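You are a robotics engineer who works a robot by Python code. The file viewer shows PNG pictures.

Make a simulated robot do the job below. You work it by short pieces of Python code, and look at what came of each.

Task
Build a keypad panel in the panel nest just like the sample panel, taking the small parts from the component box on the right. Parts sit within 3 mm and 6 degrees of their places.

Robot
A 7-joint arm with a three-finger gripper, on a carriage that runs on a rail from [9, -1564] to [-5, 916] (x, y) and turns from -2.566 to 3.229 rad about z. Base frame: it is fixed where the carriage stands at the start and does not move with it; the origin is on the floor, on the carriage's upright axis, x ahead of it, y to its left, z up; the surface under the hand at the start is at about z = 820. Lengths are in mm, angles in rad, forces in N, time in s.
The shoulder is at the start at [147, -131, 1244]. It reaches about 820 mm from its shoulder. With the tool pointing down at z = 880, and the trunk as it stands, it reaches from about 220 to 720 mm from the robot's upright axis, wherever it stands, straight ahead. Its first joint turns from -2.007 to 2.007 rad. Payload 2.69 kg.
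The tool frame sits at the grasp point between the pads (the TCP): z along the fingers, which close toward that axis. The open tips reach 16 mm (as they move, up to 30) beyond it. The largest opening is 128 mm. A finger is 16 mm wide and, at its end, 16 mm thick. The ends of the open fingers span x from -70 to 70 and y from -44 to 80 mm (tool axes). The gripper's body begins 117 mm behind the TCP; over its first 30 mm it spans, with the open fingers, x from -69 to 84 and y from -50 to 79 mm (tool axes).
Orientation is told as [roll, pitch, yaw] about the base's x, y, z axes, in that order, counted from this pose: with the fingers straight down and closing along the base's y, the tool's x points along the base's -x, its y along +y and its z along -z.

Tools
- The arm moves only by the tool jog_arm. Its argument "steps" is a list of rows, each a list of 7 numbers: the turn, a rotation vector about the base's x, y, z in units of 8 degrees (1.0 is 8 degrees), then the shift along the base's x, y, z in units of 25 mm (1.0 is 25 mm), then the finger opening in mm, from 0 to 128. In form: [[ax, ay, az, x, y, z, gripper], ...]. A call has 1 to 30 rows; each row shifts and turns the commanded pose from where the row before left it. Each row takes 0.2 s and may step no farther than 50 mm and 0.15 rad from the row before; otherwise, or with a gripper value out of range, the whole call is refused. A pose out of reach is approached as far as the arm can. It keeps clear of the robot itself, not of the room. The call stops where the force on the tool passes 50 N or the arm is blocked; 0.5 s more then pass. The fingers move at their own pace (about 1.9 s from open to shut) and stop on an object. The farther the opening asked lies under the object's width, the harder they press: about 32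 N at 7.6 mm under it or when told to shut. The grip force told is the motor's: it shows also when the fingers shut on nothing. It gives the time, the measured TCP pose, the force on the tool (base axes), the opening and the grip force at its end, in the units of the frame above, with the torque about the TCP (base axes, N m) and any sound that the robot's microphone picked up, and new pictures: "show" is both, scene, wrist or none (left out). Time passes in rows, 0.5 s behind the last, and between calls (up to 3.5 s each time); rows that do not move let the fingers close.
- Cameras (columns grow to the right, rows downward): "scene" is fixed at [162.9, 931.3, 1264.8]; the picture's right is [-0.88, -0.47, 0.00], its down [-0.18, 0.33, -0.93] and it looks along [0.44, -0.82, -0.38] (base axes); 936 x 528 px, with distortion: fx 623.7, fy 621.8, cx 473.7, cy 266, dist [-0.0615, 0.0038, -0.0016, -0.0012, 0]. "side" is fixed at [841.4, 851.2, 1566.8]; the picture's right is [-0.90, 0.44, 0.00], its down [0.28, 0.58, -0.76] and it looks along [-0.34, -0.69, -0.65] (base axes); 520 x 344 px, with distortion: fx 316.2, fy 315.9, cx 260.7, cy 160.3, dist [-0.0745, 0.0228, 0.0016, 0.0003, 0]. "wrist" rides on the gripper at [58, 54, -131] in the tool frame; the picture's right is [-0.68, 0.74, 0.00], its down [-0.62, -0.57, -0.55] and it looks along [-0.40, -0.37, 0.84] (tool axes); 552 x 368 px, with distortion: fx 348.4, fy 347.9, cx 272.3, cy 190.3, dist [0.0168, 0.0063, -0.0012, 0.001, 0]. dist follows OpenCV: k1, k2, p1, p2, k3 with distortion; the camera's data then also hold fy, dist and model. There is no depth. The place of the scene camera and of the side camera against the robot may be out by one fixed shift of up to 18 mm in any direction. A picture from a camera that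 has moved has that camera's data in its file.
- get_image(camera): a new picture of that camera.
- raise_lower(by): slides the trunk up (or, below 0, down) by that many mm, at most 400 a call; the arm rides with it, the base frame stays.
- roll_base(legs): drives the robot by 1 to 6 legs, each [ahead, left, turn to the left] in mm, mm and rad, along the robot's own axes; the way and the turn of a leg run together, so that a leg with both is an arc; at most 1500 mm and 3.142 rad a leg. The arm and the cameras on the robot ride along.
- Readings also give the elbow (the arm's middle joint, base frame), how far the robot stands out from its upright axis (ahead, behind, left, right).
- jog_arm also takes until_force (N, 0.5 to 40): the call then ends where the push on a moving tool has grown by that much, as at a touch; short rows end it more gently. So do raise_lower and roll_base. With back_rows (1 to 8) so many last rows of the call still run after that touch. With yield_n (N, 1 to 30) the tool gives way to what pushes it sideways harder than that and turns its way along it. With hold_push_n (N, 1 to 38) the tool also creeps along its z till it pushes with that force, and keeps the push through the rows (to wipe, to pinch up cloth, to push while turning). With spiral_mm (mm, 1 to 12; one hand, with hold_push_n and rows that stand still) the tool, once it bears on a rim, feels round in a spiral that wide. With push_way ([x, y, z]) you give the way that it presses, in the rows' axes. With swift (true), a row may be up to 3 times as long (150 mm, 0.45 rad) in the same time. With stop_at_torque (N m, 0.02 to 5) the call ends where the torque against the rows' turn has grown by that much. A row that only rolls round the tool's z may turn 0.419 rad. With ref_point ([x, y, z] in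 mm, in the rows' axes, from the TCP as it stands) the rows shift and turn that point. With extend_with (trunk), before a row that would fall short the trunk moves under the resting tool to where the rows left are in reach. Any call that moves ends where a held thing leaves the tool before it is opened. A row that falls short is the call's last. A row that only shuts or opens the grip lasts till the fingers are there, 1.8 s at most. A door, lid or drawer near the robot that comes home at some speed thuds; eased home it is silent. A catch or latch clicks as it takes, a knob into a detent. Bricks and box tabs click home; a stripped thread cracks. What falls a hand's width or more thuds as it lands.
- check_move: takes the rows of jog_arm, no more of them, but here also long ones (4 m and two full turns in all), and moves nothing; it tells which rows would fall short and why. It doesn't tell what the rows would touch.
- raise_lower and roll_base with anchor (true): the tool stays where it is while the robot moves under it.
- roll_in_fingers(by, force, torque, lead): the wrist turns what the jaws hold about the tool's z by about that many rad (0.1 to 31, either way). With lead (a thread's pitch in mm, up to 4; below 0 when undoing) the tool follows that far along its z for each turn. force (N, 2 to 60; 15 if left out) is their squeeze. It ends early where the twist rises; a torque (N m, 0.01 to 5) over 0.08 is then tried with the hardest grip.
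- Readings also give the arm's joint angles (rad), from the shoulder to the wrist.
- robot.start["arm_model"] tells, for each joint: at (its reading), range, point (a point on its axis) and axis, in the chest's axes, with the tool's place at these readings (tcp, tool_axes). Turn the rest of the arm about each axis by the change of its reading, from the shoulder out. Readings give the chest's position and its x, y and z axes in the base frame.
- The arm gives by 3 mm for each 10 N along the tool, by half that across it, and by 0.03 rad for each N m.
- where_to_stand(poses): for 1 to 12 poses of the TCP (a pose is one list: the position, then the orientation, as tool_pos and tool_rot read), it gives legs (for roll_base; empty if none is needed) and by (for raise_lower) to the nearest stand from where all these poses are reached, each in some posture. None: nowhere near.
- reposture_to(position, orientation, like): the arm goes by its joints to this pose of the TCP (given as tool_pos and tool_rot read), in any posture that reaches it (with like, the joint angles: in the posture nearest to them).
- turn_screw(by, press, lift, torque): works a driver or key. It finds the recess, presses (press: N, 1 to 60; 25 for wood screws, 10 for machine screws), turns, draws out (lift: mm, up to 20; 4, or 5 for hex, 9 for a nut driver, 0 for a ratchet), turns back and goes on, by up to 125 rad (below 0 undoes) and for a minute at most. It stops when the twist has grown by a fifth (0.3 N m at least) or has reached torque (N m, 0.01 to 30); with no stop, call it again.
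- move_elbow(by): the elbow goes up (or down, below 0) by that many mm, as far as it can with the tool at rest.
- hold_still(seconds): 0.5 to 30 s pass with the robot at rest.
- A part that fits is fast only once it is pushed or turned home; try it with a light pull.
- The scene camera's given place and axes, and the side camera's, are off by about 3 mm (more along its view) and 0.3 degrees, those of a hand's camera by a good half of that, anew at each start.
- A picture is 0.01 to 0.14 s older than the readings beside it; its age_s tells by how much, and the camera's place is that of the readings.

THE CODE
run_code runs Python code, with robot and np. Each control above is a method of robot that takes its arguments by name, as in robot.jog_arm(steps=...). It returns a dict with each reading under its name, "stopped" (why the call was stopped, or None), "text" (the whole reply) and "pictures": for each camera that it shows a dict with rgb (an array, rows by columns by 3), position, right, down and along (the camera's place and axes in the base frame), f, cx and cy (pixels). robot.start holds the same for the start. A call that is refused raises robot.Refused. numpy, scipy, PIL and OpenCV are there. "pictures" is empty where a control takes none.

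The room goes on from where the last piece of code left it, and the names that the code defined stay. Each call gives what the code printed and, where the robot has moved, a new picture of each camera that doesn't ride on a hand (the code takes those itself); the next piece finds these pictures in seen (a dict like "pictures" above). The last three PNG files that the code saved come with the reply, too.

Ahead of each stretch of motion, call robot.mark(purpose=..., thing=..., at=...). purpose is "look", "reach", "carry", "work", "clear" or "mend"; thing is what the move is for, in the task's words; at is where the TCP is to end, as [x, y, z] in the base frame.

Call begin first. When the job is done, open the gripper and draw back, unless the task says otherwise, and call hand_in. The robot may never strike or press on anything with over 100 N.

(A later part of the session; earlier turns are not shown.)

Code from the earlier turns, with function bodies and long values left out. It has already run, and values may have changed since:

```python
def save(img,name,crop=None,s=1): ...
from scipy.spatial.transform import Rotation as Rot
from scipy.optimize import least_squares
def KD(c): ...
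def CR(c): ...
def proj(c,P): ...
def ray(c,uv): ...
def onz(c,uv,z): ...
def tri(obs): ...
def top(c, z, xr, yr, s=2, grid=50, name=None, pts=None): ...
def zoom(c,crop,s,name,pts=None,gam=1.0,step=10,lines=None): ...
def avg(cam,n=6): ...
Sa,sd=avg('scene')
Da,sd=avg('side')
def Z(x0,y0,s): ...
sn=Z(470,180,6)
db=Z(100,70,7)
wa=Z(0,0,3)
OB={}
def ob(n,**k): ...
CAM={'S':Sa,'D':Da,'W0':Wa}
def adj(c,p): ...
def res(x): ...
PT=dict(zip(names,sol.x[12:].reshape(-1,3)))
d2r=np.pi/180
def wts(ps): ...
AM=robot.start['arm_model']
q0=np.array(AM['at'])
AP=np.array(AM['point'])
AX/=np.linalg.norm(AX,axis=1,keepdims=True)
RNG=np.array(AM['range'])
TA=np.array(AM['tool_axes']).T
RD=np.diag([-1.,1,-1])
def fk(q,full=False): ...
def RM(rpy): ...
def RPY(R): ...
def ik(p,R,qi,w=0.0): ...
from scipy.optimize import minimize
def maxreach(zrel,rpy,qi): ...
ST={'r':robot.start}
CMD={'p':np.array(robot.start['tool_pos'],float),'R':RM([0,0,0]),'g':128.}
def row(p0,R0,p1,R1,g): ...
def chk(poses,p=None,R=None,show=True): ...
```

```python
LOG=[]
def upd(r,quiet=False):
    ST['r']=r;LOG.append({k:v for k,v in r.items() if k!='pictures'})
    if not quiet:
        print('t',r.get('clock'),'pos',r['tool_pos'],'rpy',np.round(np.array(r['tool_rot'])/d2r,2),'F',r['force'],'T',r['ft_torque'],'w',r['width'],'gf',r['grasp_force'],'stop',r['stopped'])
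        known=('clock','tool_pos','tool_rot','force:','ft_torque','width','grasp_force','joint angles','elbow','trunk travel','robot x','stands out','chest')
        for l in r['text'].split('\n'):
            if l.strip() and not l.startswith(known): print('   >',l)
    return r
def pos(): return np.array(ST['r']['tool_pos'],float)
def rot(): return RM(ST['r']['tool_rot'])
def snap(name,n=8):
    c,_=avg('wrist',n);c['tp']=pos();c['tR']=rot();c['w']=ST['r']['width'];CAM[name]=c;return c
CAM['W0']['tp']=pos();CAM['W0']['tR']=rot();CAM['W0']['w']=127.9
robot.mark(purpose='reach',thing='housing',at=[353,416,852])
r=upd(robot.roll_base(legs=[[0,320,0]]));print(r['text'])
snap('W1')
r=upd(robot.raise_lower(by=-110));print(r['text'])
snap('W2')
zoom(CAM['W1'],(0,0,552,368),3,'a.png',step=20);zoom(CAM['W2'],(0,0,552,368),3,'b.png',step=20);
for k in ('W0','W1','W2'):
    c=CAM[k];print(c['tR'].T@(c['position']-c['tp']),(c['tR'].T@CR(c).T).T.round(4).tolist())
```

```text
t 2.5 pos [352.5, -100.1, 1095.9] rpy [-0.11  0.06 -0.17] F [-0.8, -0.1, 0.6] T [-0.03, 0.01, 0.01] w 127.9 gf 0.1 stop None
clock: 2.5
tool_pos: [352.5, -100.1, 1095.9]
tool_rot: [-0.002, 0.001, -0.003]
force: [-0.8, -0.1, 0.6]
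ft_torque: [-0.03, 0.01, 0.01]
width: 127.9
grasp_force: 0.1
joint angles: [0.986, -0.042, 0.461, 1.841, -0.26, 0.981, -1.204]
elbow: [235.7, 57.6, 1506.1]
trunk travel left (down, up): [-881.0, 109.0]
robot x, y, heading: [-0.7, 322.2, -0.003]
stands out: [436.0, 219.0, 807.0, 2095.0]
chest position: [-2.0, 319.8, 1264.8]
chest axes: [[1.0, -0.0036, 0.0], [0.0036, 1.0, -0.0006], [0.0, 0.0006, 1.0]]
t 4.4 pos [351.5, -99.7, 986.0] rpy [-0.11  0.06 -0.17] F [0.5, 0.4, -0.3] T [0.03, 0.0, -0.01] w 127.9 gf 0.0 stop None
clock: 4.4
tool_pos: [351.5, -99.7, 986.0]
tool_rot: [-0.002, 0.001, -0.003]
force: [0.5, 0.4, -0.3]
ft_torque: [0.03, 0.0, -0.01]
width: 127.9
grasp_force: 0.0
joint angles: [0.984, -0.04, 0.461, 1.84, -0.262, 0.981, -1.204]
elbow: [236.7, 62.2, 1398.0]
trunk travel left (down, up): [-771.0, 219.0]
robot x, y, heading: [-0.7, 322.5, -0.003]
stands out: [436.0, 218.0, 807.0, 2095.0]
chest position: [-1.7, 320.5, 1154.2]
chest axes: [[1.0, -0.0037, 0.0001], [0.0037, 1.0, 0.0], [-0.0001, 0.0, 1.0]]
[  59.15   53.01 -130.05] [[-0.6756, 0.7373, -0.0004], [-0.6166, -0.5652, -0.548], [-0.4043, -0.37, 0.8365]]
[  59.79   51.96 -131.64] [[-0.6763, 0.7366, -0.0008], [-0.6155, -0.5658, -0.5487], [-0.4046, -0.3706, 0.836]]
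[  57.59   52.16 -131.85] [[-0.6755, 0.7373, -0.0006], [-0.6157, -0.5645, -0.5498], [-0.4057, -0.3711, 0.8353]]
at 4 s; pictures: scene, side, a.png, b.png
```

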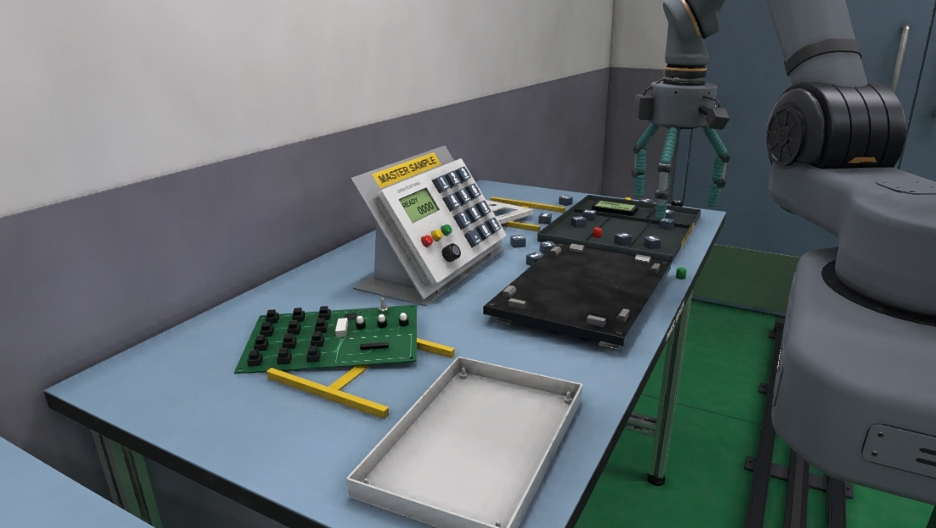

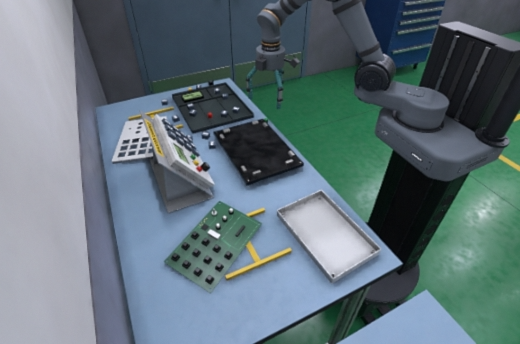

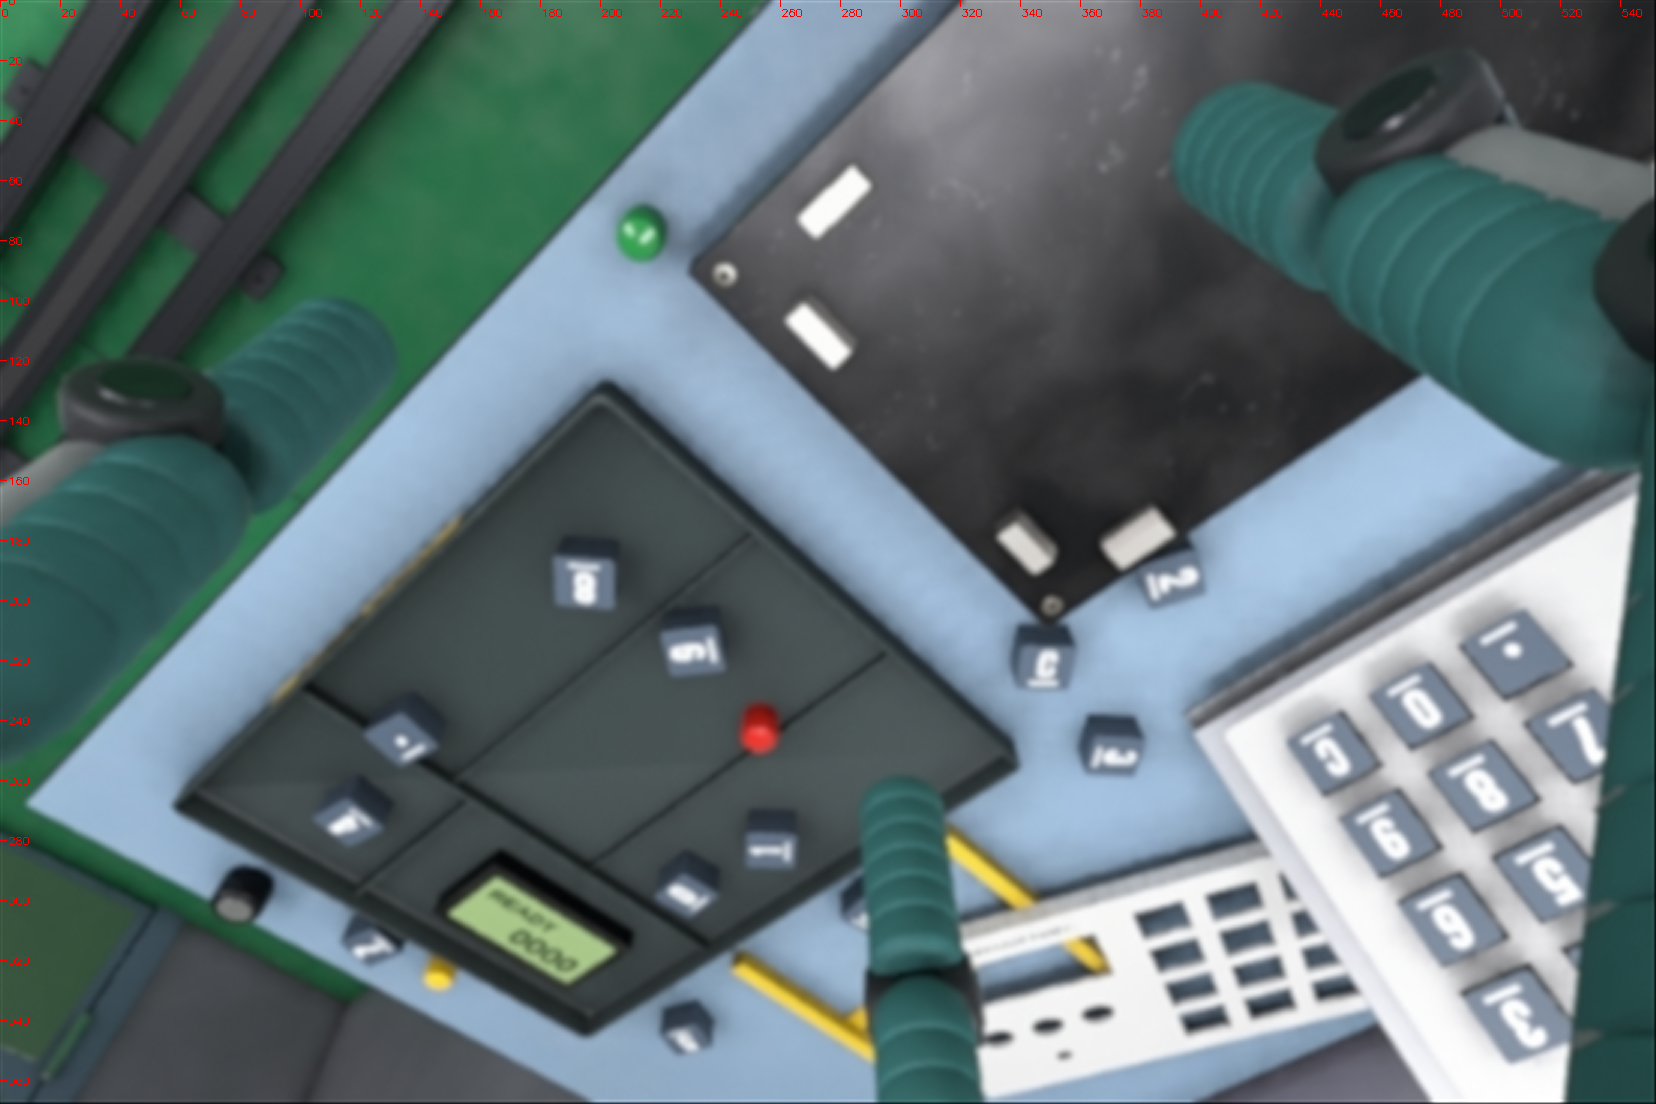

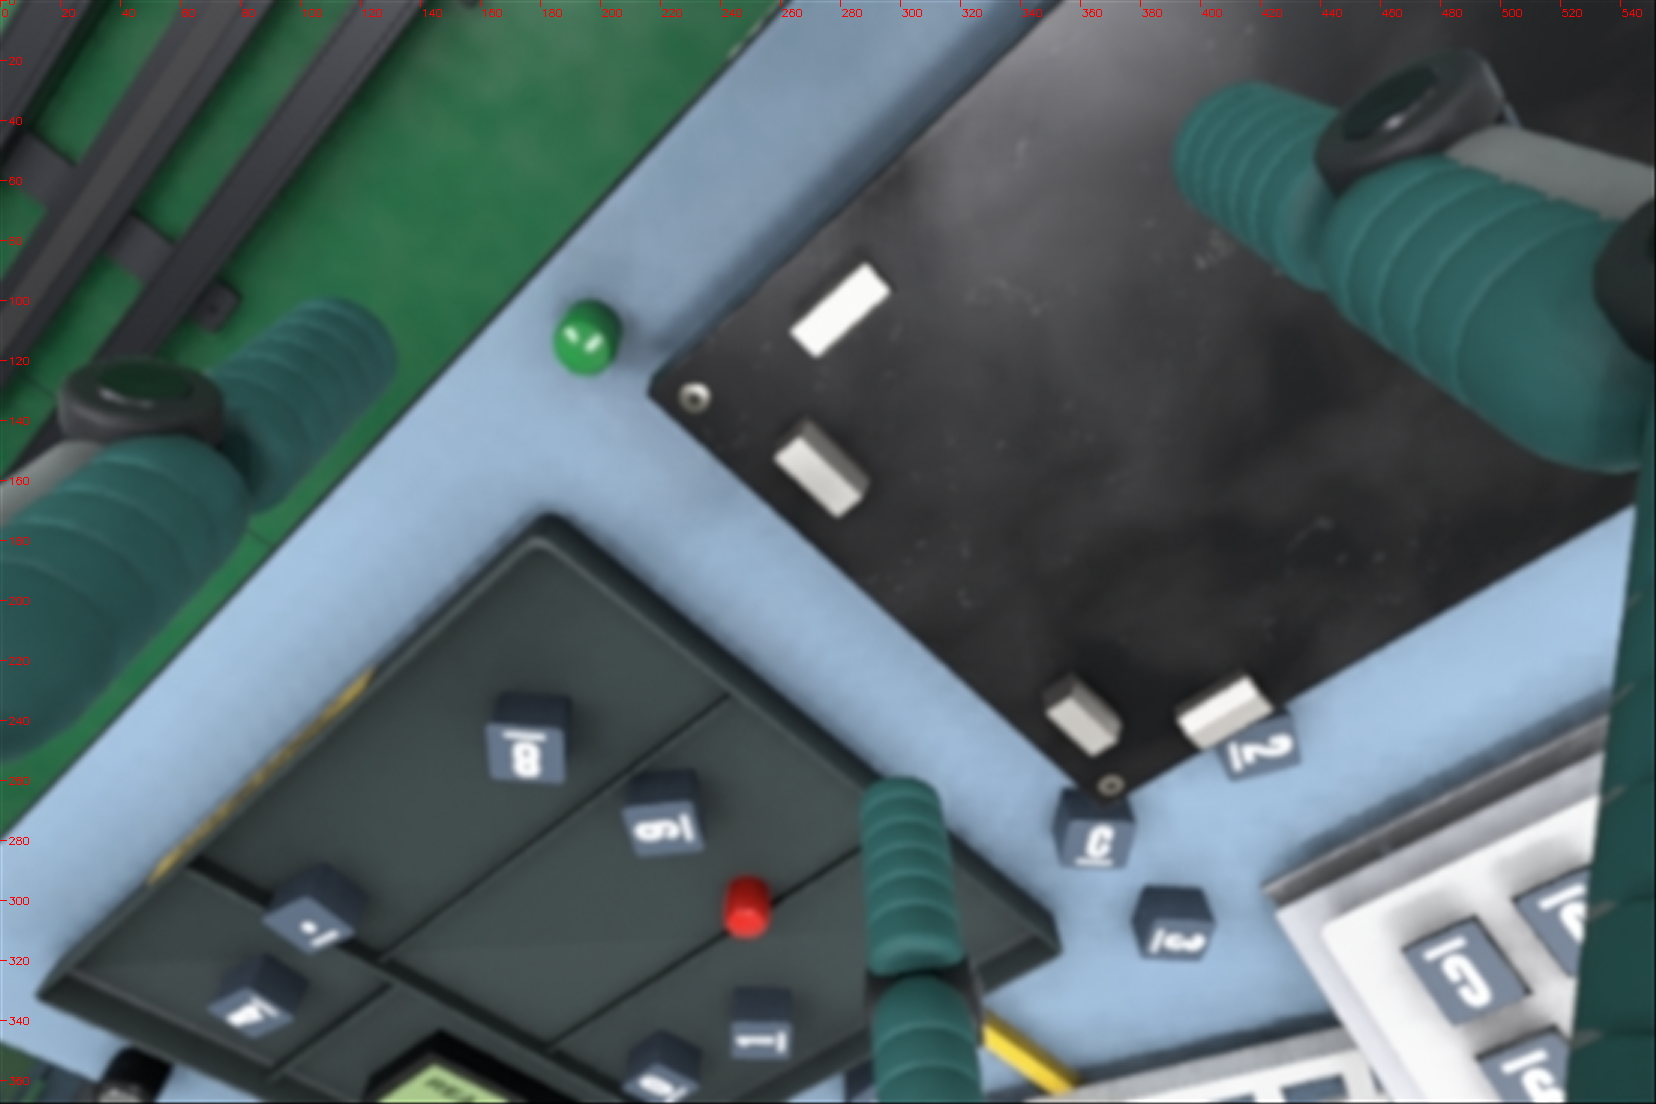

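```python
def path_rows(p,R,g0,wps,v=40,wmax=0.13,ease=True):
    """wps: list of (pos,R or None,grip or None). Straight pieces, eased at the two ends."""
    P=[np.array(p,float)];RR=[R];G=[g0]
    for a,b,c in wps:
        P.append(np.array(a,float));RR.append(RR[-1] if b is None else b);G.append(G[-1] if c is None else c)
    rv=[Rot.from_matrix(RR[i+1]@RR[i].T).as_rotvec() for i in range(len(wps))]
    L=[max(np.linalg.norm(P[i+1]-P[i])/v,np.linalg.norm(rv[i])/wmax,1e-6) for i in range(len(wps))]
    C=np.r_[0,np.cumsum(L)];T=C[-1]
    if ease and T>1.5:
        n=int(np.ceil(T+1.2));wt=np.ones(n);wt[0]=0.5;wt[-1]=0.3
        if n>5: wt[-2]=0.7
        while wt.sum()<T: wt=np.insert(wt,1,1.)
    else: wt=np.ones(max(1,int(np.ceil(T-1e-6))))
    ss=np.cumsum(wt)/wt.sum()*T
    rows=[];pp=P[0];Rp=RR[0]
    for s in ss:
        i=min(np.searchsorted(C,s-1e-9)-1,len(L)-1);i=max(i,0);f=min(1,(s-C[i])/L[i])
        pn=P[i]+f*(P[i+1]-P[i]);Rn=Rot.from_rotvec(rv[i]*f).as_matrix()@RR[i]
        rows.append(row(pp,Rp,pn,Rn,G[i+1]));pp,Rp=pn,Rn
    return rows,P[-1],RR[-1],G[-1]
def sync(): CMD['p']=pos();CMD['R']=rot()
def go(wps,v=40,wmax=0.13,pad=0,check=True,ease=True,quiet=False,**kw):
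    rows,p,R,g=path_rows(CMD['p'],CMD['R'],CMD['g'],wps,v,wmax,ease)
    rows+=[[0,0,0,0,0,0,g]]*pad
    assert len(rows)<=30,len(rows)
    if check:
        t=robot.check_move(steps=rows)['text']
        if 'every row is in reach' not in t:
            print('NOT MOVED:',t);raise RuntimeError(t)
    r=upd(robot.jog_arm(steps=rows,**kw),quiet)
    CMD['g']=g
    if r['stopped']: sync()
    else:
        CMD['p'],CMD['R']=p,R
        if not quiet: print('    err',pos()-p,Rot.from_matrix(rot()@R.T).as_rotvec()/d2r,'q',r['joint angles'],'chest z',r['chest position'][2])
    return r
def Y(deg): return RM([0,0,deg*d2r])
def show(k,name,s=3,**kw): zoom(CAM[k],(0,0,552,368),s,name,step=20,**kw)
CMD['p']=np.array([352.2,-100,986.]);CMD['R']=RM([0,0,-0.003])
robot.mark(purpose='reach',thing='housing',at=[353,416,852])
go([([360,80,986],Y(32),None)],v=48,wmax=0.14);snap('W3')
go([([360,250,975],Y(63),None)],v=48,wmax=0.14);snap('W4')
show('W3','a.png');show('W4','b.png')
```

```text
t 6.2 pos [361.2, 80.5, 986.1] rpy [-0.06  0.11 31.97] F [0.4, -0.5, -0.3] T [-0.03, 0.01, 0.01] w 127.9 gf 0.0 stop None
   > joints allow a turn about the tool's z of: [4.712, -1.92]
    err [1.2 0.5 0.1] [-0.11  0.07 -0.03] q [0.799, -0.23, 0.113, 2.405, -0.192, 0.723, -1.312] chest z 1154.2
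t 7.9 pos [360.2, 248.9, 974.4] rpy [-0.17  0.34 63.2 ] F [-0.2, 1.3, 0.2] T [0.0, 0.0, -0.01] w 127.9 gf 0.0 stop None
   > joints allow a turn about the tool's z of: [4.014, -1.92]
    err [ 0.2 -1.1 -0.6] [-0.38  0.    0.2 ] q [0.838, -1.08, 0.07, 2.543, -0.169, 0.614, -1.011] chest z 1154.2
at 8 s; pictures: scene, side, a.png, b.png
```

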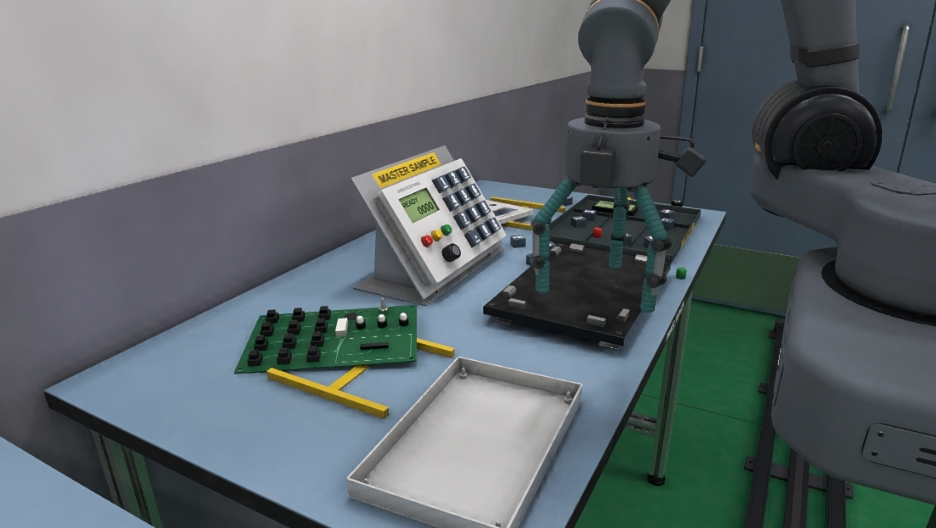

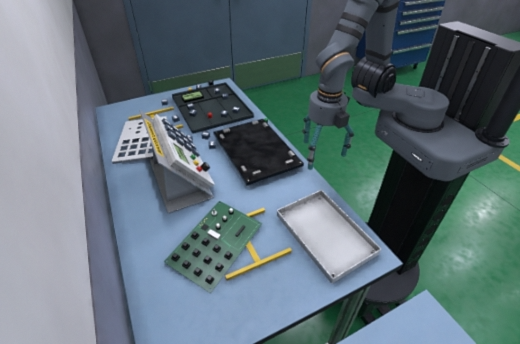

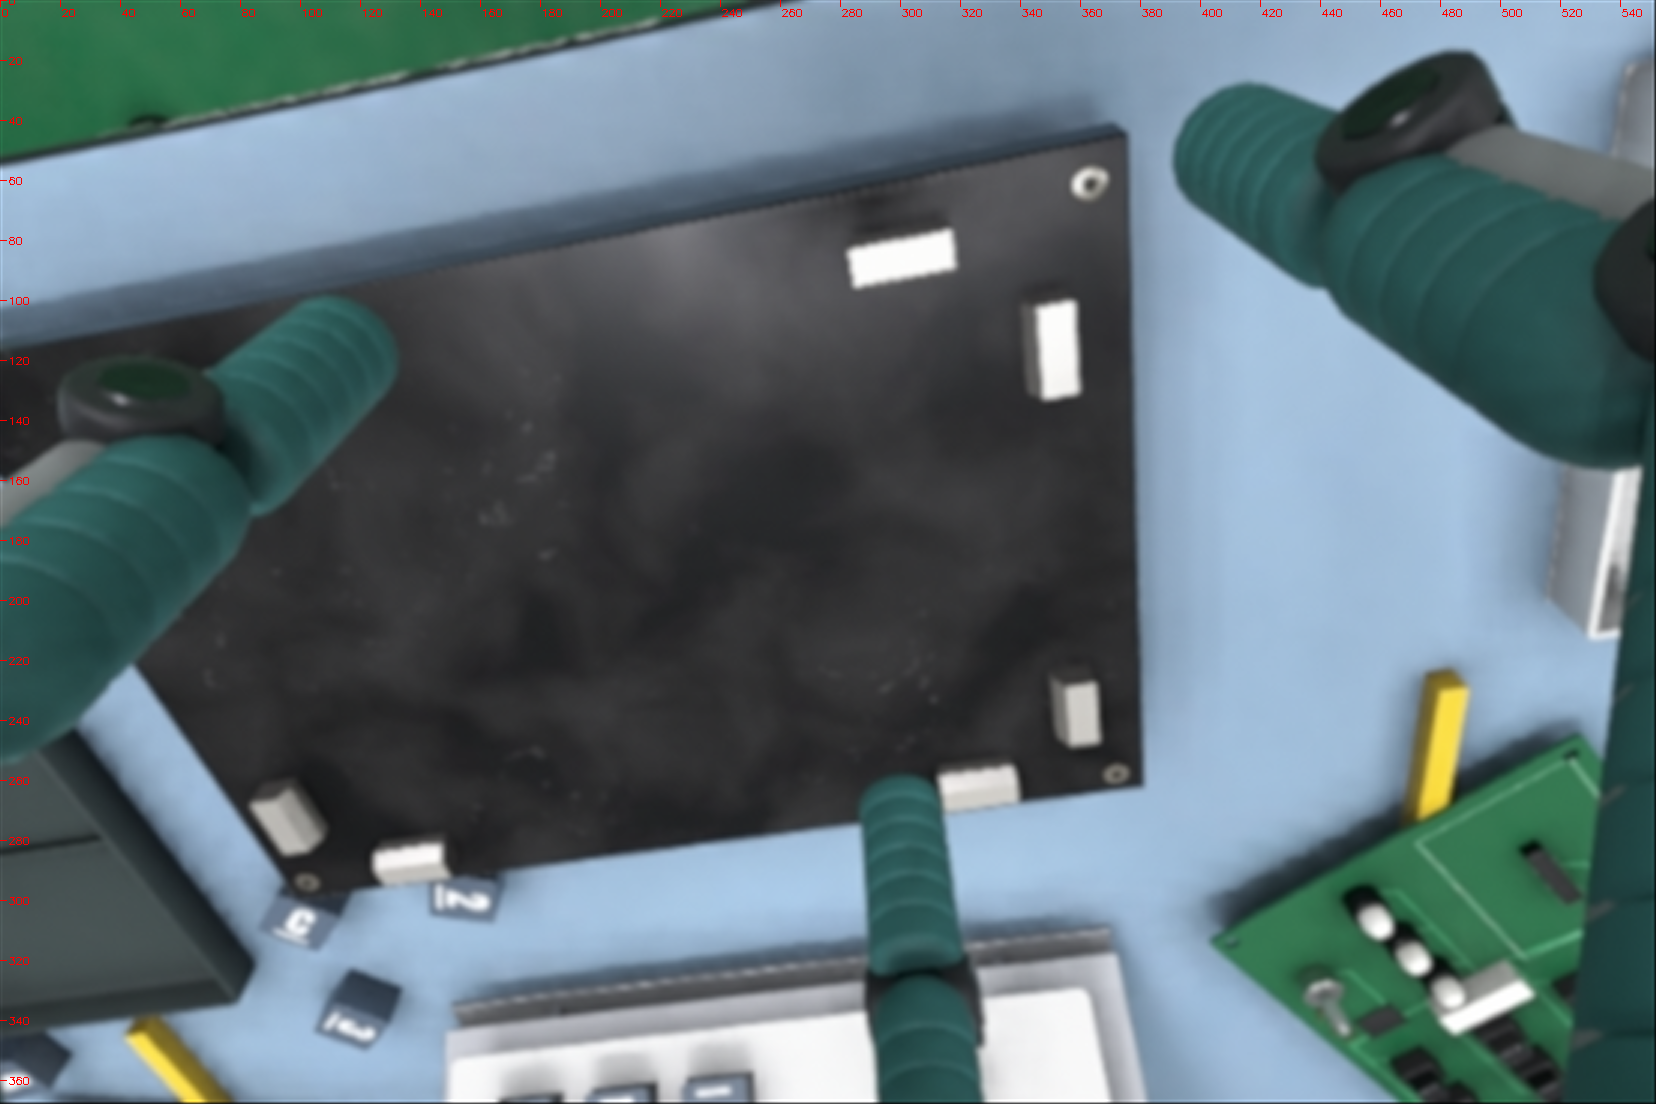

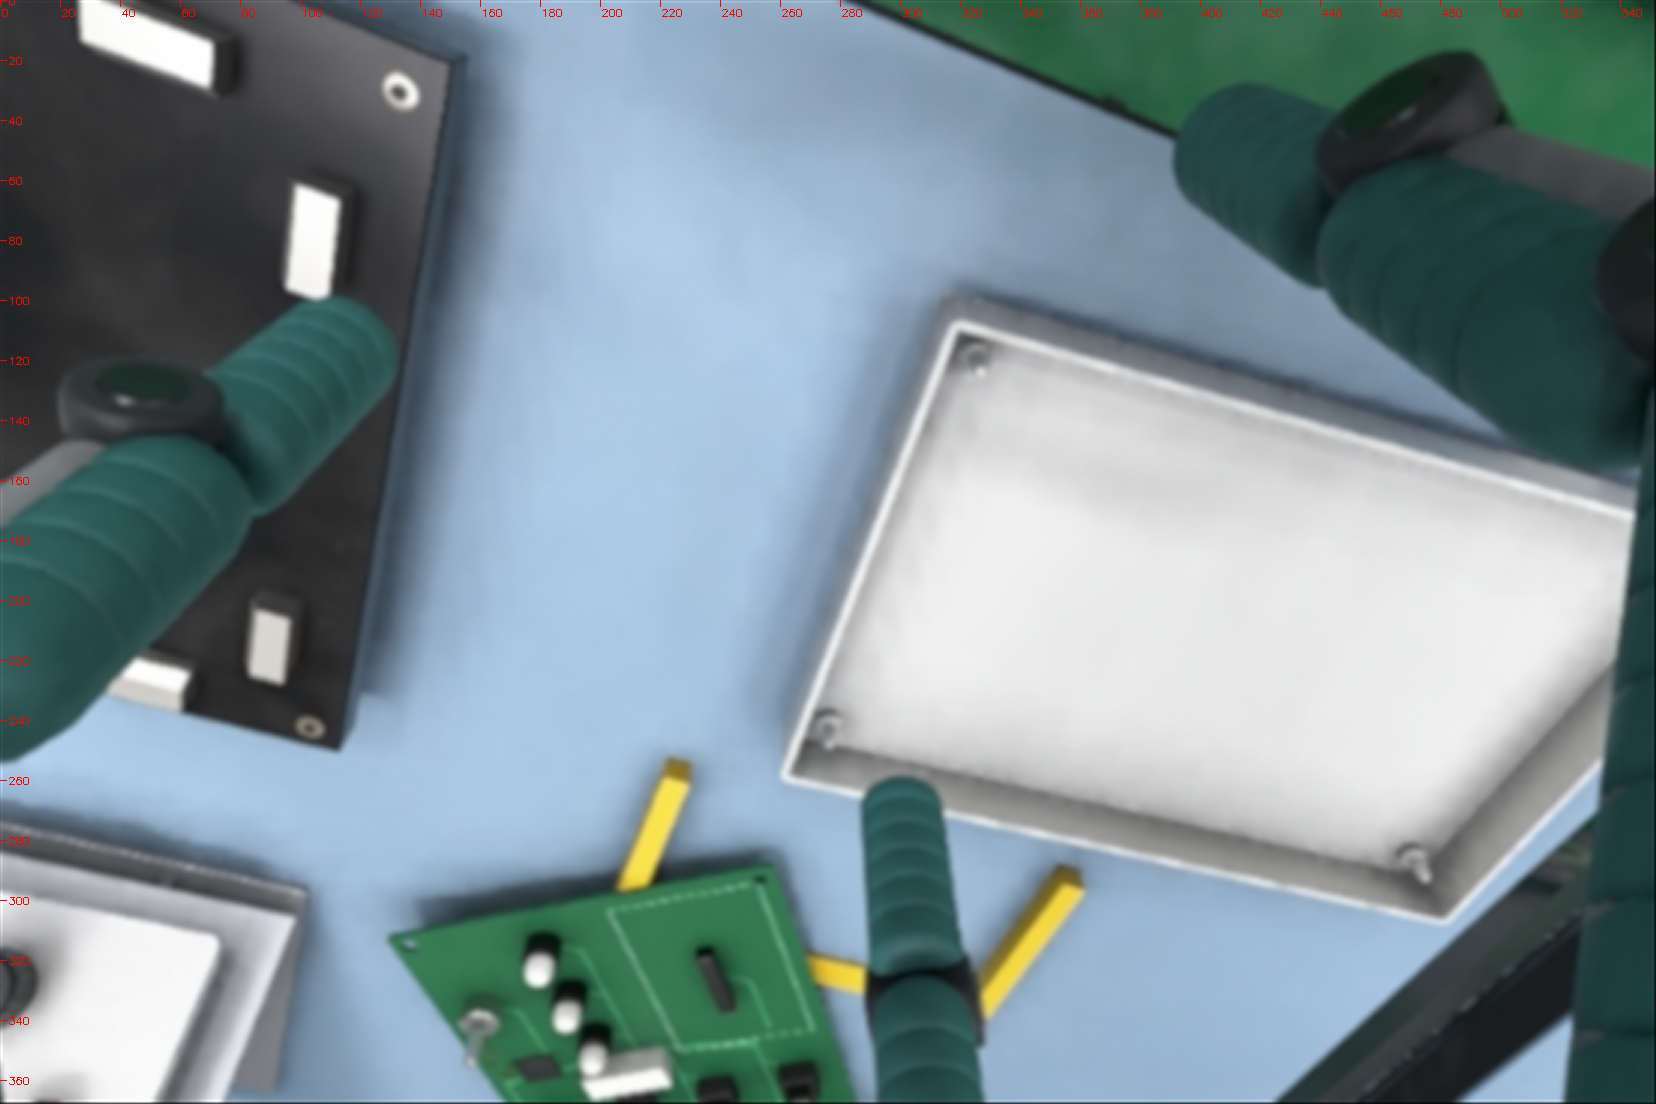

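```python
def obs(cam,d,z=wa):
    for n,v in d.items(): OB.setdefault(n,{})[cam]=z(*v)
obs('W1',{'s--':(724,275),'s+-':(1051,605),'n--':(688,269),'tab':(25,802),'d1':(496,876),'d2':(618,949),'d3':(569,984),'d4':(447,915),'knob':(234,907),'yel':(439,979),'k4':(347,822),'k.':(402,741),'k0':(685,898),'k1':(768,851),'k5':(686,1040),'k7':(370,947),'k8':(584,585),'k6':(692,653),'kC':(1043,668),'k3':(1112,754),'k2':(1172,582),'red':(760,737),'grn':(640,237),'r3a':(741,968)})
obs('W2',{'s--':(694,397),'s+-':(1110,785),'n--':(647,393),'k8':(526,753),'k6':(664,830),'k.':(313,922),'k4':(247,1014),'k1':(760,1040),'kC':(1095,843),'k3':(1174,941),'k2':(1260,750),'red':(746,920),'grn':(586,345)})
obs('W3',{'s-+':(1089,183),'s++':(1116,773),'s+-':(307,882),'n-+':(1128,134),'n++':(1143,786),'pBL':(1209,940),'pTL':(1580,734),'h+-':(1588,638),'r2a':(1447,687),'smBL':(1089,988),'stb2':(1110,928),'kC':(297,925),'k3':(350,1027)})
obs('W4',{'s-+':(399,91),'s++':(309,727),'n-+':(451,66),'n++':(340,751),'h--':(955,320),'h+-':(779,778),'h++':(1448,924),'pBL':(387,937),'pTL':(772,864),'r2a':(677,780),'r1a':(1074,884),'smBL':(219,936),'stb2':(307,889)})
obs('S',{'s++':(128,744),'s-+':(891,913),'s--':(1166,494),'s+-':(541,387),'k8':(1092,347),'k6':(916,327),'k3':(285,339),'red':(764,287),'grn':(1266,531)},sn)
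obs('D',{'s++':(1036,769),'s-+':(1398,644),'k8':(949,266),'k6':(867,293),'kC':(738,443),'k2':(783,511),'red':(766,303)},db)
WK=[k for k in CAM if k[0]=='W']
HE_t=np.mean([CAM[k]['tR'].T@(CAM[k]['position']-CAM[k]['tp']) for k in WK],0)
HE_R=Rot.from_matrix([CAM[k]['tR'].T@CR(CAM[k]).T for k in WK]).mean().as_matrix()  # camera axes as columns in the tool frame
print(HE_t,HE_R.T.round(4).tolist())
def toolpose(c):
    R2=CR(c).T@HE_R.T;R=Rot.from_matrix([R2,c['tR']]).mean().as_matrix()
    p2=c['position']-R@HE_t
    return (p2+c['tp'])/2,R
CAL={'he':np.zeros(6),'S':np.zeros(6),'D':np.zeros(6),'pp':{}}
def wcam(c,he=None,pp=None):
    he=CAL['he'] if he is None else he
    p,R=toolpose(c) if 'fp' not in c else (c['fp'],c['fR'])
    if pp is not None: p=p+pp[:3];R=Rot.from_rotvec(pp[3:]).as_matrix()@R
    d=dict(c);d['position']=p+R@(HE_t+he[:3]);d['right'],d['down'],d['along']=(R@Rot.from_rotvec(he[3:]).as_matrix()@HE_R).T
    d['P']=p;d['R']=R
    return d
def C(k):
    c=CAM[k]
    if k[0] in 'SD': return adj(c,CAL[k[0]])
    return wcam(c,pp=CAL['pp'].get(k))
from scipy.sparse import lil_matrix
def bundle(sig=0.5,verbose=True):
    names=[n for n in OB if len(OB[n])>1]
    wk=sorted({k for n in names for k in OB[n] if k[0]=='W'})
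    for k in wk: CAM[k]['fp'],CAM[k]['fR']=toolpose(CAM[k])
    P0=np.array([tri([(C(k),v) for k,v in OB[n].items()])[0] for n in names])
    cams=sorted({k for n in names for k in OB[n]})
    idx={k:[i for i,n in enumerate(names) if k in OB[n]] for k in cams}
    uv={k:np.array([OB[names[i]][k] for i in idx[k]]) for k in cams}
    nw=len(wk);o=18+6*nw
    def res(x):
        P=x[o:].reshape(-1,3);r=[]
        for k in cams:
            c=adj(CAM[k],x[0:6]) if k[0]=='S' else adj(CAM[k],x[6:12]) if k[0]=='D' else wcam(CAM[k],x[12:18],x[18+6*wk.index(k):24+6*wk.index(k)])
            r.append(((proj(c,P[idx[k]])-uv[k])/sig).ravel())
        r+=[x[:3]/10,x[3:6]/0.005,x[6:9]/10,x[9:12]/0.005,x[12:15]/1.5,x[15:18]/0.003]
        r.append((x[18:o].reshape(-1,6)/[.45,.45,.45,.001,.001,.001]).ravel())
        return np.concatenate(r)
    x0=np.r_[CAL['S'],CAL['D'],CAL['he'],np.zeros(6*nw),P0.ravel()]
    s=least_squares(res,x0,loss='soft_l1',x_scale='jac',max_nfev=40)
    x=s.x;CAL['S']=x[:6];CAL['D']=x[6:12];CAL['he']=x[12:18]
    for i,k in enumerate(wk): CAL['pp'][k]=x[18+6*i:24+6*i]
    PT.update(dict(zip(names,x[o:].reshape(-1,3))))
    cov=np.linalg.inv(s.jac.T@s.jac);sd=np.sqrt(np.diag(cov))
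    if verbose:
        for k in ('S','D','he'): print(k,CAL[k][:3],CAL[k][3:]/d2r)
        print('he sd',sd[12:15],sd[15:18]/d2r,'rms',np.sqrt(np.mean(s.fun**2)))
        for k in wk: print(k,CAL['pp'][k][:3],CAL['pp'][k][3:]/d2r)
    return names
names=bundle()
for n in names: print(n,PT[n].round(1),' '.join('%s:%.1f'%(k,np.linalg.norm(proj(C(k),PT[n])-v)) for k,v in OB[n].items()))
```

```text
[  59.1   53.4 -131.2] [[-0.6759, 0.737, -0.0001], [-0.616, -0.565, -0.549], [-0.4047, -0.371, 0.8358]]
S [ 7.49 -6.29  5.18] [ 0.05 -0.03  0.11]
D [  5.4  -14.44   1.7 ] [ 0.12 -0.    0.05]
he [-0.35 -2.57  0.14] [-0.15  0.    0.03]
he sd [1.08 1.23 1.48] [0.11 0.11 0.1 ] rms 0.648814007633969
W0 [0.11 0.07 0.26] [ 0.01 -0.02 -0.01]
W1 [-0.07  0.25 -0.23] [ 0.03  0.01 -0.01]
W2 [-0.02 -0.39  0.13] [-0.01  0.    0.  ]
W3 [-0.22 -0.25 -0.22] [-0.02  0.02 -0.02]
W4 [0.17 0.31 0.04] [ 0.01 -0.01  0.04]
h+- [530.2 297.8 844.7] S:0.6 D:0.3 W3:0.2 W4:0.4
h-- [361.5 285.4 844.9] S:0.3 D:0.3 W4:0.1
h++ [510.4 556.8 845. ] S:0.2 D:0.8 W4:0.1
h++b [510.2 557.4 822.2] S:0.2 D:1.2
pBR [876.9 316.7 831.1] S:0.3 D:0.6
pTR [794.4 446.3 821.7] S:0.1 D:0.2
pBL [670.  183.6 839.9] S:0.1 D:0.1 W3:0.3 W4:0.2
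pTL [586.9 314.2 831. ] S:0.4 D:0.1 W3:0.4 W4:0.1
st32 [844.2 322.6 849.2] S:0.2 D:0.6
st31 [810.6 300.7 850.7] S:0.2 D:0.7
st30 [777.2 279.3 852.4] S:0.2 D:0.6
st22 [824.2 353.8 847.2] S:0.2 D:0.6
st21 [790.5 333.4 849.8] S:0.2 D:0.7
st20 [756.7 310.4 851.3] S:0.3 D:1.3
st12 [803.4 385.3 845.4] S:0.2 D:0.7
st11 [770.  364.1 846.9] S:0.3 D:0.8
st10 [736.3 341.8 848.2] S:0.3 D:1.1
st02 [783.7 417.3 842.7] S:0.2 D:0.4
st01 [749.7 395.9 844.1] S:0.2 D:0.5
st00 [715.8 374.4 846. ] S:0.2 D:0.9
wb1 [743.8 286.1 845.3] S:0.2 D:0.7
wb2 [733.9 276.6 843.9] S:0.2 D:0.4
wb3 [712.5 307.4 841.6] S:0.2 D:0.4
wb4 [723.4 317.5 842.6] S:0.3 D:1.0
r1a [555.1 426.6 832.6] S:0.6 D:0.1 W4:1.0
r1b [745.6 428.1 831.6] S:0.3 D:1.2
r2a [556.2 265.8 831.9] S:0.4 D:0.3 W3:0.9 W4:1.3
tab [ 310.1 -642.6  820.9] W0:0.6 S:0.4 D:0.2 W1:0.4
d1 [ 507.6 -486.3  839.1] W0:0.3 S:2.0 D:0.8 W1:0.2
d2 [ 596.1 -486.2  837.5] W0:0.2 S:0.2 D:0.7 W1:0.2
d3 [ 597.2 -532.3  838. ] W0:0.2 S:0.2 D:1.0 W1:0.3
d4 [ 507.5 -530.5  840.8] W0:0.3 S:0.1 D:0.9 W1:0.5
knob [ 424.6 -611.1  840. ] W0:0.2 S:0.3 D:0.6 W1:0.5
yel [ 540.8 -584.4  838.3] W0:0.3 S:0.5 D:0.2 W1:0.3
k4 [ 426.2 -502.   845.6] W0:0.3 S:0.7 D:0.8 W1:0.2 W2:0.7
k. [ 413.3 -436.7  841.9] W0:0.3 S:0.2 D:0.3 W1:0.7 W2:0.5
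k0 [ 585.6 -417.2  844.5] W0:0.3 S:0.2 D:0.3 W1:0.5
k1 [ 591.7 -359.6  843. ] W0:0.4 S:0.4 D:0.1 W1:0.3 W2:0.3
k9 [ 672.1 -357.1  839.6] W0:0.1 S:0.1 D:0.1
k5 [ 682.9 -521.1  838.3] W0:0.1 S:0.0 D:0.4 W1:0.2
k7 [ 495.9 -587.1  839.1] W0:0.2 S:0.4 D:0.3 W1:0.2
r3a [ 659.8 -451.5  832.6] W0:0.1 S:0.6 D:0.3 W1:0.9
r3b [ 858.9 -452.   831.6] W0:0.1 S:0.2 D:0.3
r4a [ 659.1 -292.9  833.2] W0:0.3 S:0.2 D:0.6
n++ [565.8 156.7 849.6] S:0.1 D:0.6 W3:0.3 W4:0.1
n-+ [346.8 156.  851.6] S:0.4 D:0.2 W3:0.1 W4:0.2
smTL [ 763.8  130.7 1002.7] S:0.1 D:0.1
smBL [663.8 130.  859.3] S:0.5 D:0.8 W3:0.9 W4:0.7
smTR [ 765.2 -132.6 1004.8] S:0.1 D:0.2
stTL [ 814.6  145.4 1020.7] S:0.2 D:0.4
stTR [ 814.1 -153.7 1021.6] S:0.2 D:0.3
stb1 [824.2 151.1 823.6] S:0.3 D:0.9
stb2 [677.  147.1 822.6] S:0.5 D:0.9 W3:0.4 W4:0.4
fTL [ 705.4 -369.1  843.7] W0:0.3 S:0.4 D:0.2
fBL [ 871.7 -426.7  833.5] W0:0.2 D:0.5
tabfar [ 990.7 -641.6  819.2] W0:0.1 S:0.1
s-- [ 357.2 -153.8  851.5] W1:0.2 W2:0.1 S:0.1
s+- [ 557.2 -153.1  851.5] W1:0.3 W2:0.3 W3:0.2 S:0.2
n-- [ 346.3 -159.9  857.5] W1:0.1 W2:0.1
k8 [ 413.2 -300.2  842.9] W1:0.4 W2:0.3 S:0.2 D:0.0
k6 [ 472.4 -292.6  843.1] W1:0.2 W2:0.2 S:0.1 D:0.2
kC [ 593.2 -180.4  838.5] W1:0.2 W2:0.4 W3:0.3 D:0.1
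k3 [ 663.5 -189.3  837.9] W1:1.0 W2:0.4 W3:0.2 S:0.6
k2 [ 591.8 -109.2  839. ] W1:0.2 W2:0.1 D:0.2
red [ 530.7 -306.6  843. ] W1:0.2 W2:0.4 S:0.5 D:0.5
grn [ 328.9 -169.6  839. ] W1:0.2 W2:0.2 S:0.0
s-+ [356.  146.3 851.9] W3:0.2 W4:0.1 S:0.0 D:0.3
s++ [556.3 146.9 851.5] W3:0.1 W4:0.3 S:0.1 D:0.6
at 8 s; pictures: none, as the robot has not moved
```

```python
go([([358,400,925],Y(90),24),([356.4,415.4,892],Y(94.3),24)],v=35,wmax=0.12,pad=1)
snap('W5');CAM['S5'],_=avg('scene',3);CAM['D5'],_=avg('side',3)
show('W5','a.png')
u=proj(C('S5'),pos());print(u)
x0,y0=int(u[0])-70,int(u[1])-90
pts=[pos()+rot()@np.array([20*np.cos(a),20*np.sin(a),30]) for a in np.array([90,210,330])*d2r]
zoom(CAM['S5'],(x0,y0,x0+140,y0+150),7,'b.png',pts=proj(C('S5'),np.array(pts)));print(x0,y0)
```

```text
t 10.1 pos [356.3, 414.7, 893.9] rpy [ 0.11  0.06 94.25] F [1.1, 0.4, 0.0] T [0.01, 0.01, -0.03] w 24.5 gf 0.0 stop None
   > joints allow a turn about the tool's z of: [4.014, -2.094]
    err [-0.1 -0.7  1.9] [-0.07  0.11 -0.05] q [0.785, -1.623, 0.525, 2.304, -0.096, 0.365, -0.899] chest z 1153.9
[548.5  405.58]
478 315
at 10 s; pictures: scene, side, a.png, b.png
```

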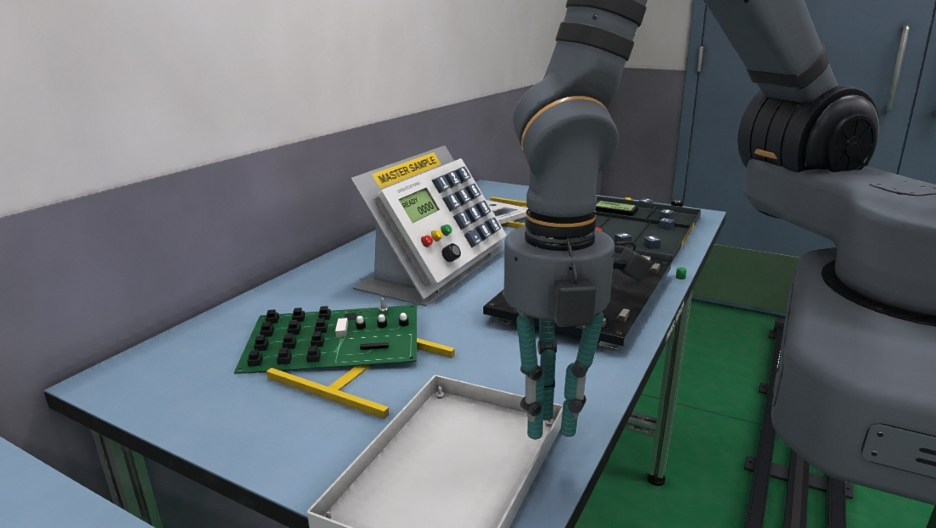

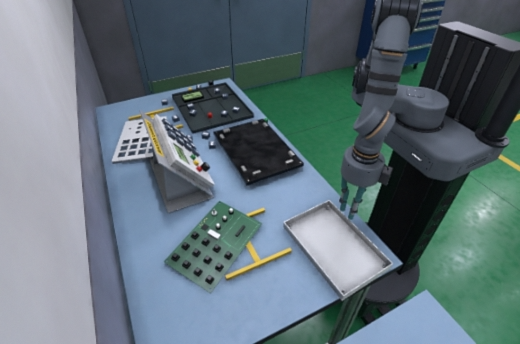

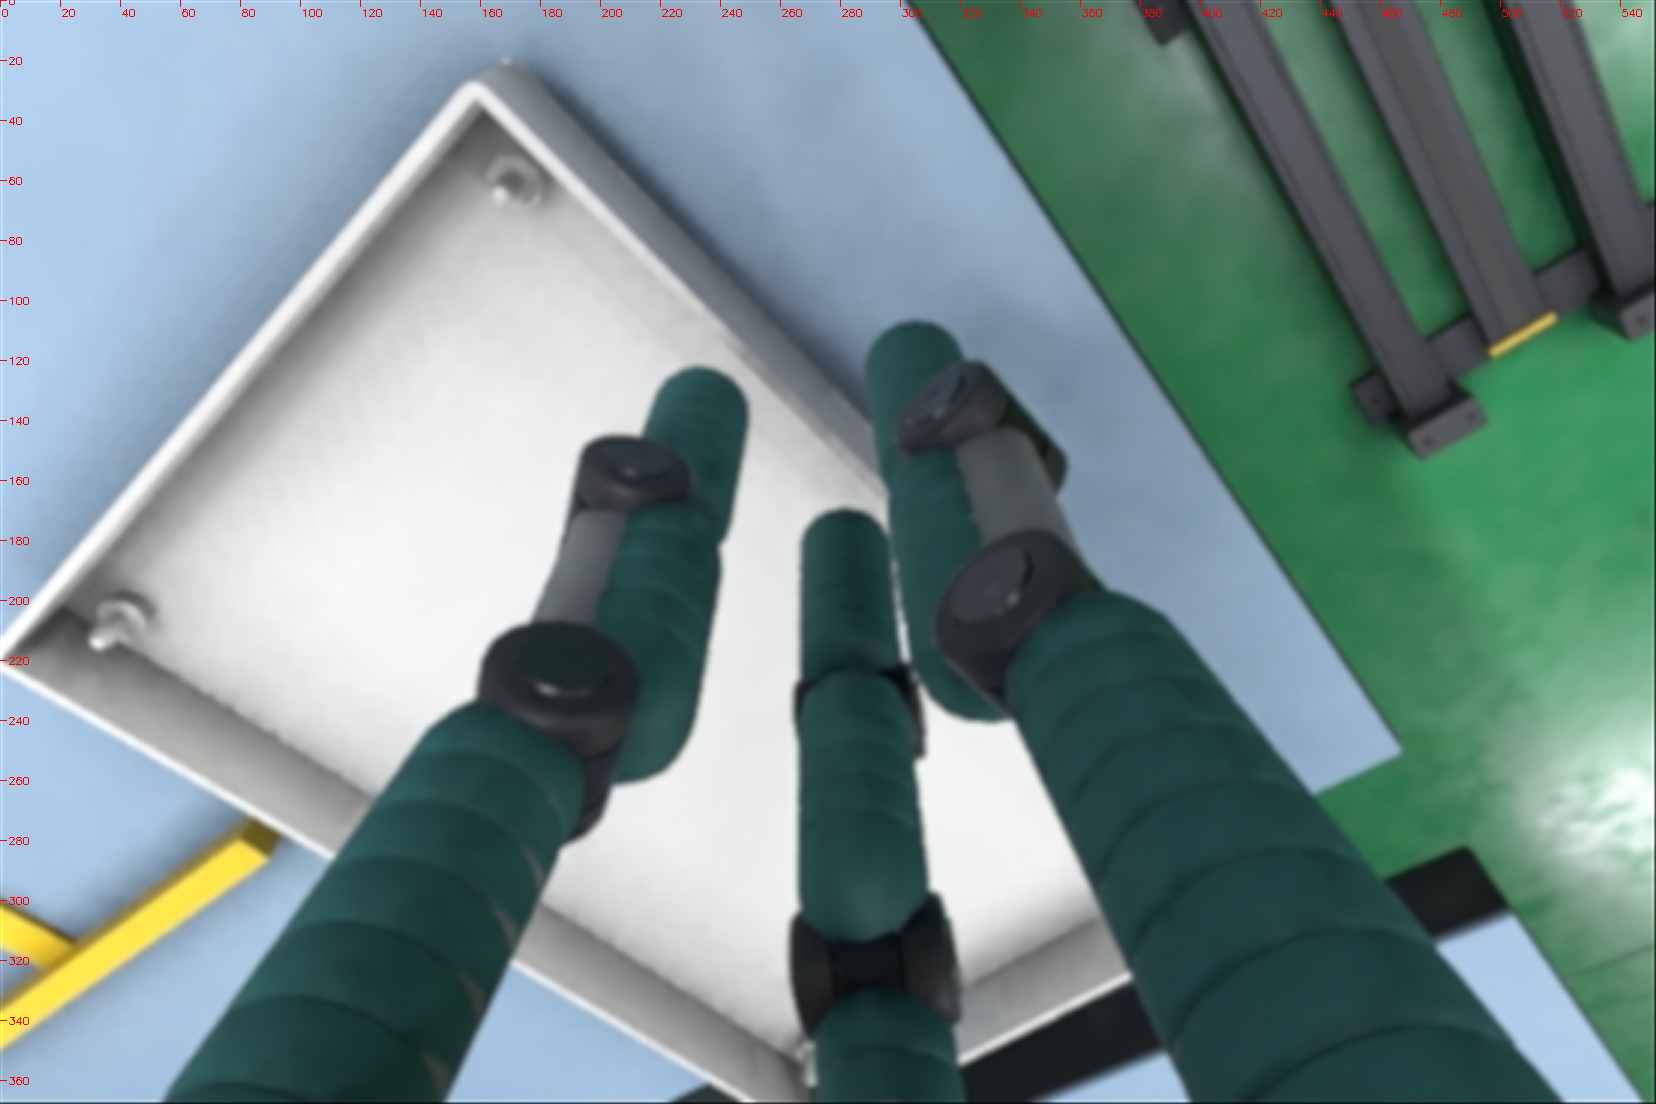

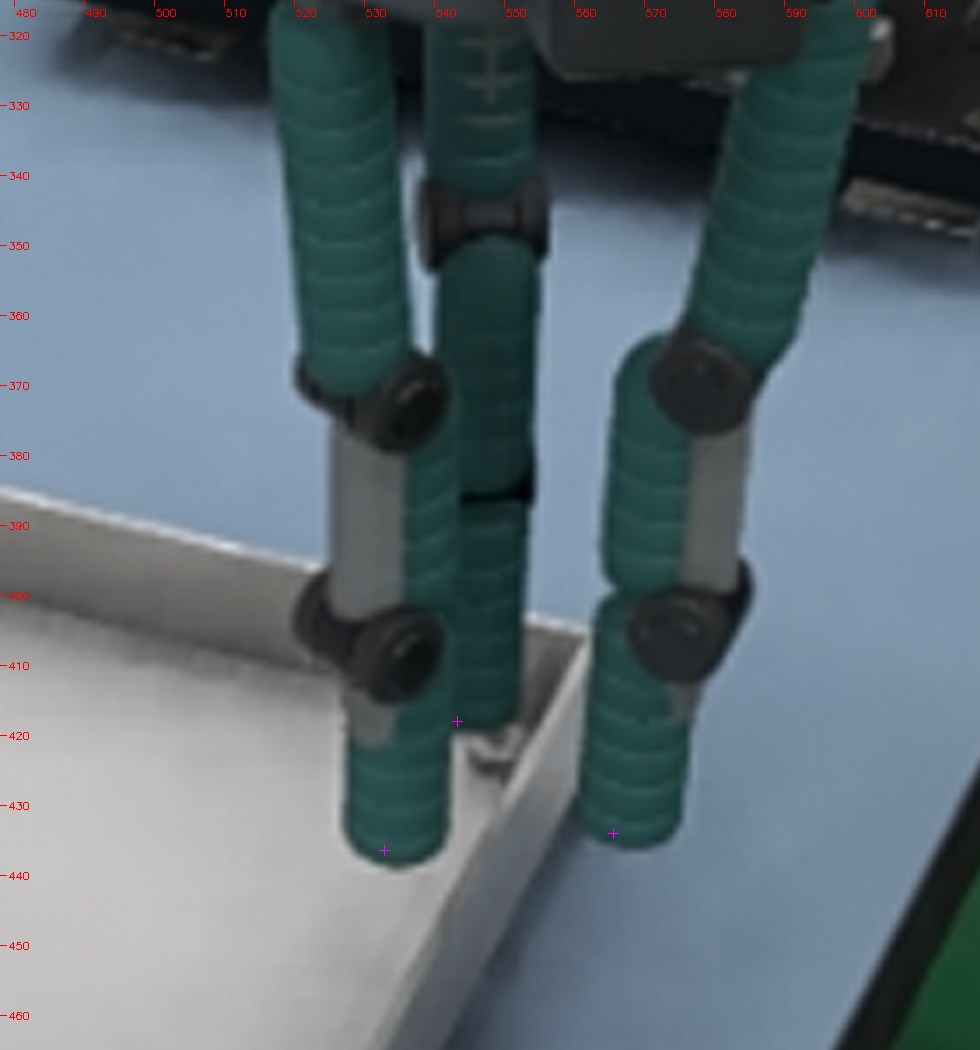

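```python
zoom(CAM['S5'],(295,360,595,528),5,'a.png');zoom(CAM['D5'],(270,185,410,310),8,'b.png')
d=np.abs(CAM['S5']['rgb'].astype(int)-Sa['rgb'].astype(int)).max(2);d2=np.abs(CAM['D5']['rgb'].astype(int)-Da['rgb'].astype(int)).max(2)
im=np.zeros((528,936+520),np.uint8);im[:,:936]=np.clip(d*4,0,255);im[:344,936:]=np.clip(d2*4,0,255);save(im,'c.png')
print(ST['r']['text'])
```

```text
clock: 10.1
tool_pos: [356.3, 414.7, 893.9]
tool_rot: [0.002, 0.001, 1.645]
force: [1.1, 0.4, 0.0]
ft_torque: [0.01, 0.01, -0.03]
width: 24.5
grasp_force: 0.0
joint angles: [0.785, -1.623, 0.525, 2.304, -0.096, 0.365, -0.899]
elbow: [283.7, 337.3, 1385.7]
joints allow a turn about the tool's z of: [4.014, -2.094]
trunk travel left (down, up): [-771.0, 219.0]
robot x, y, heading: [-0.7, 322.5, -0.003]
stands out: [417.0, 219.0, 807.0, 2095.0]
chest position: [-1.6, 320.2, 1153.9]
chest axes: [[1.0, -0.0037, 0.0], [0.0037, 1.0, 0.0002], [0.0, -0.0002, 1.0]]
at 10 s; pictures: a.png, b.png, c.png
```

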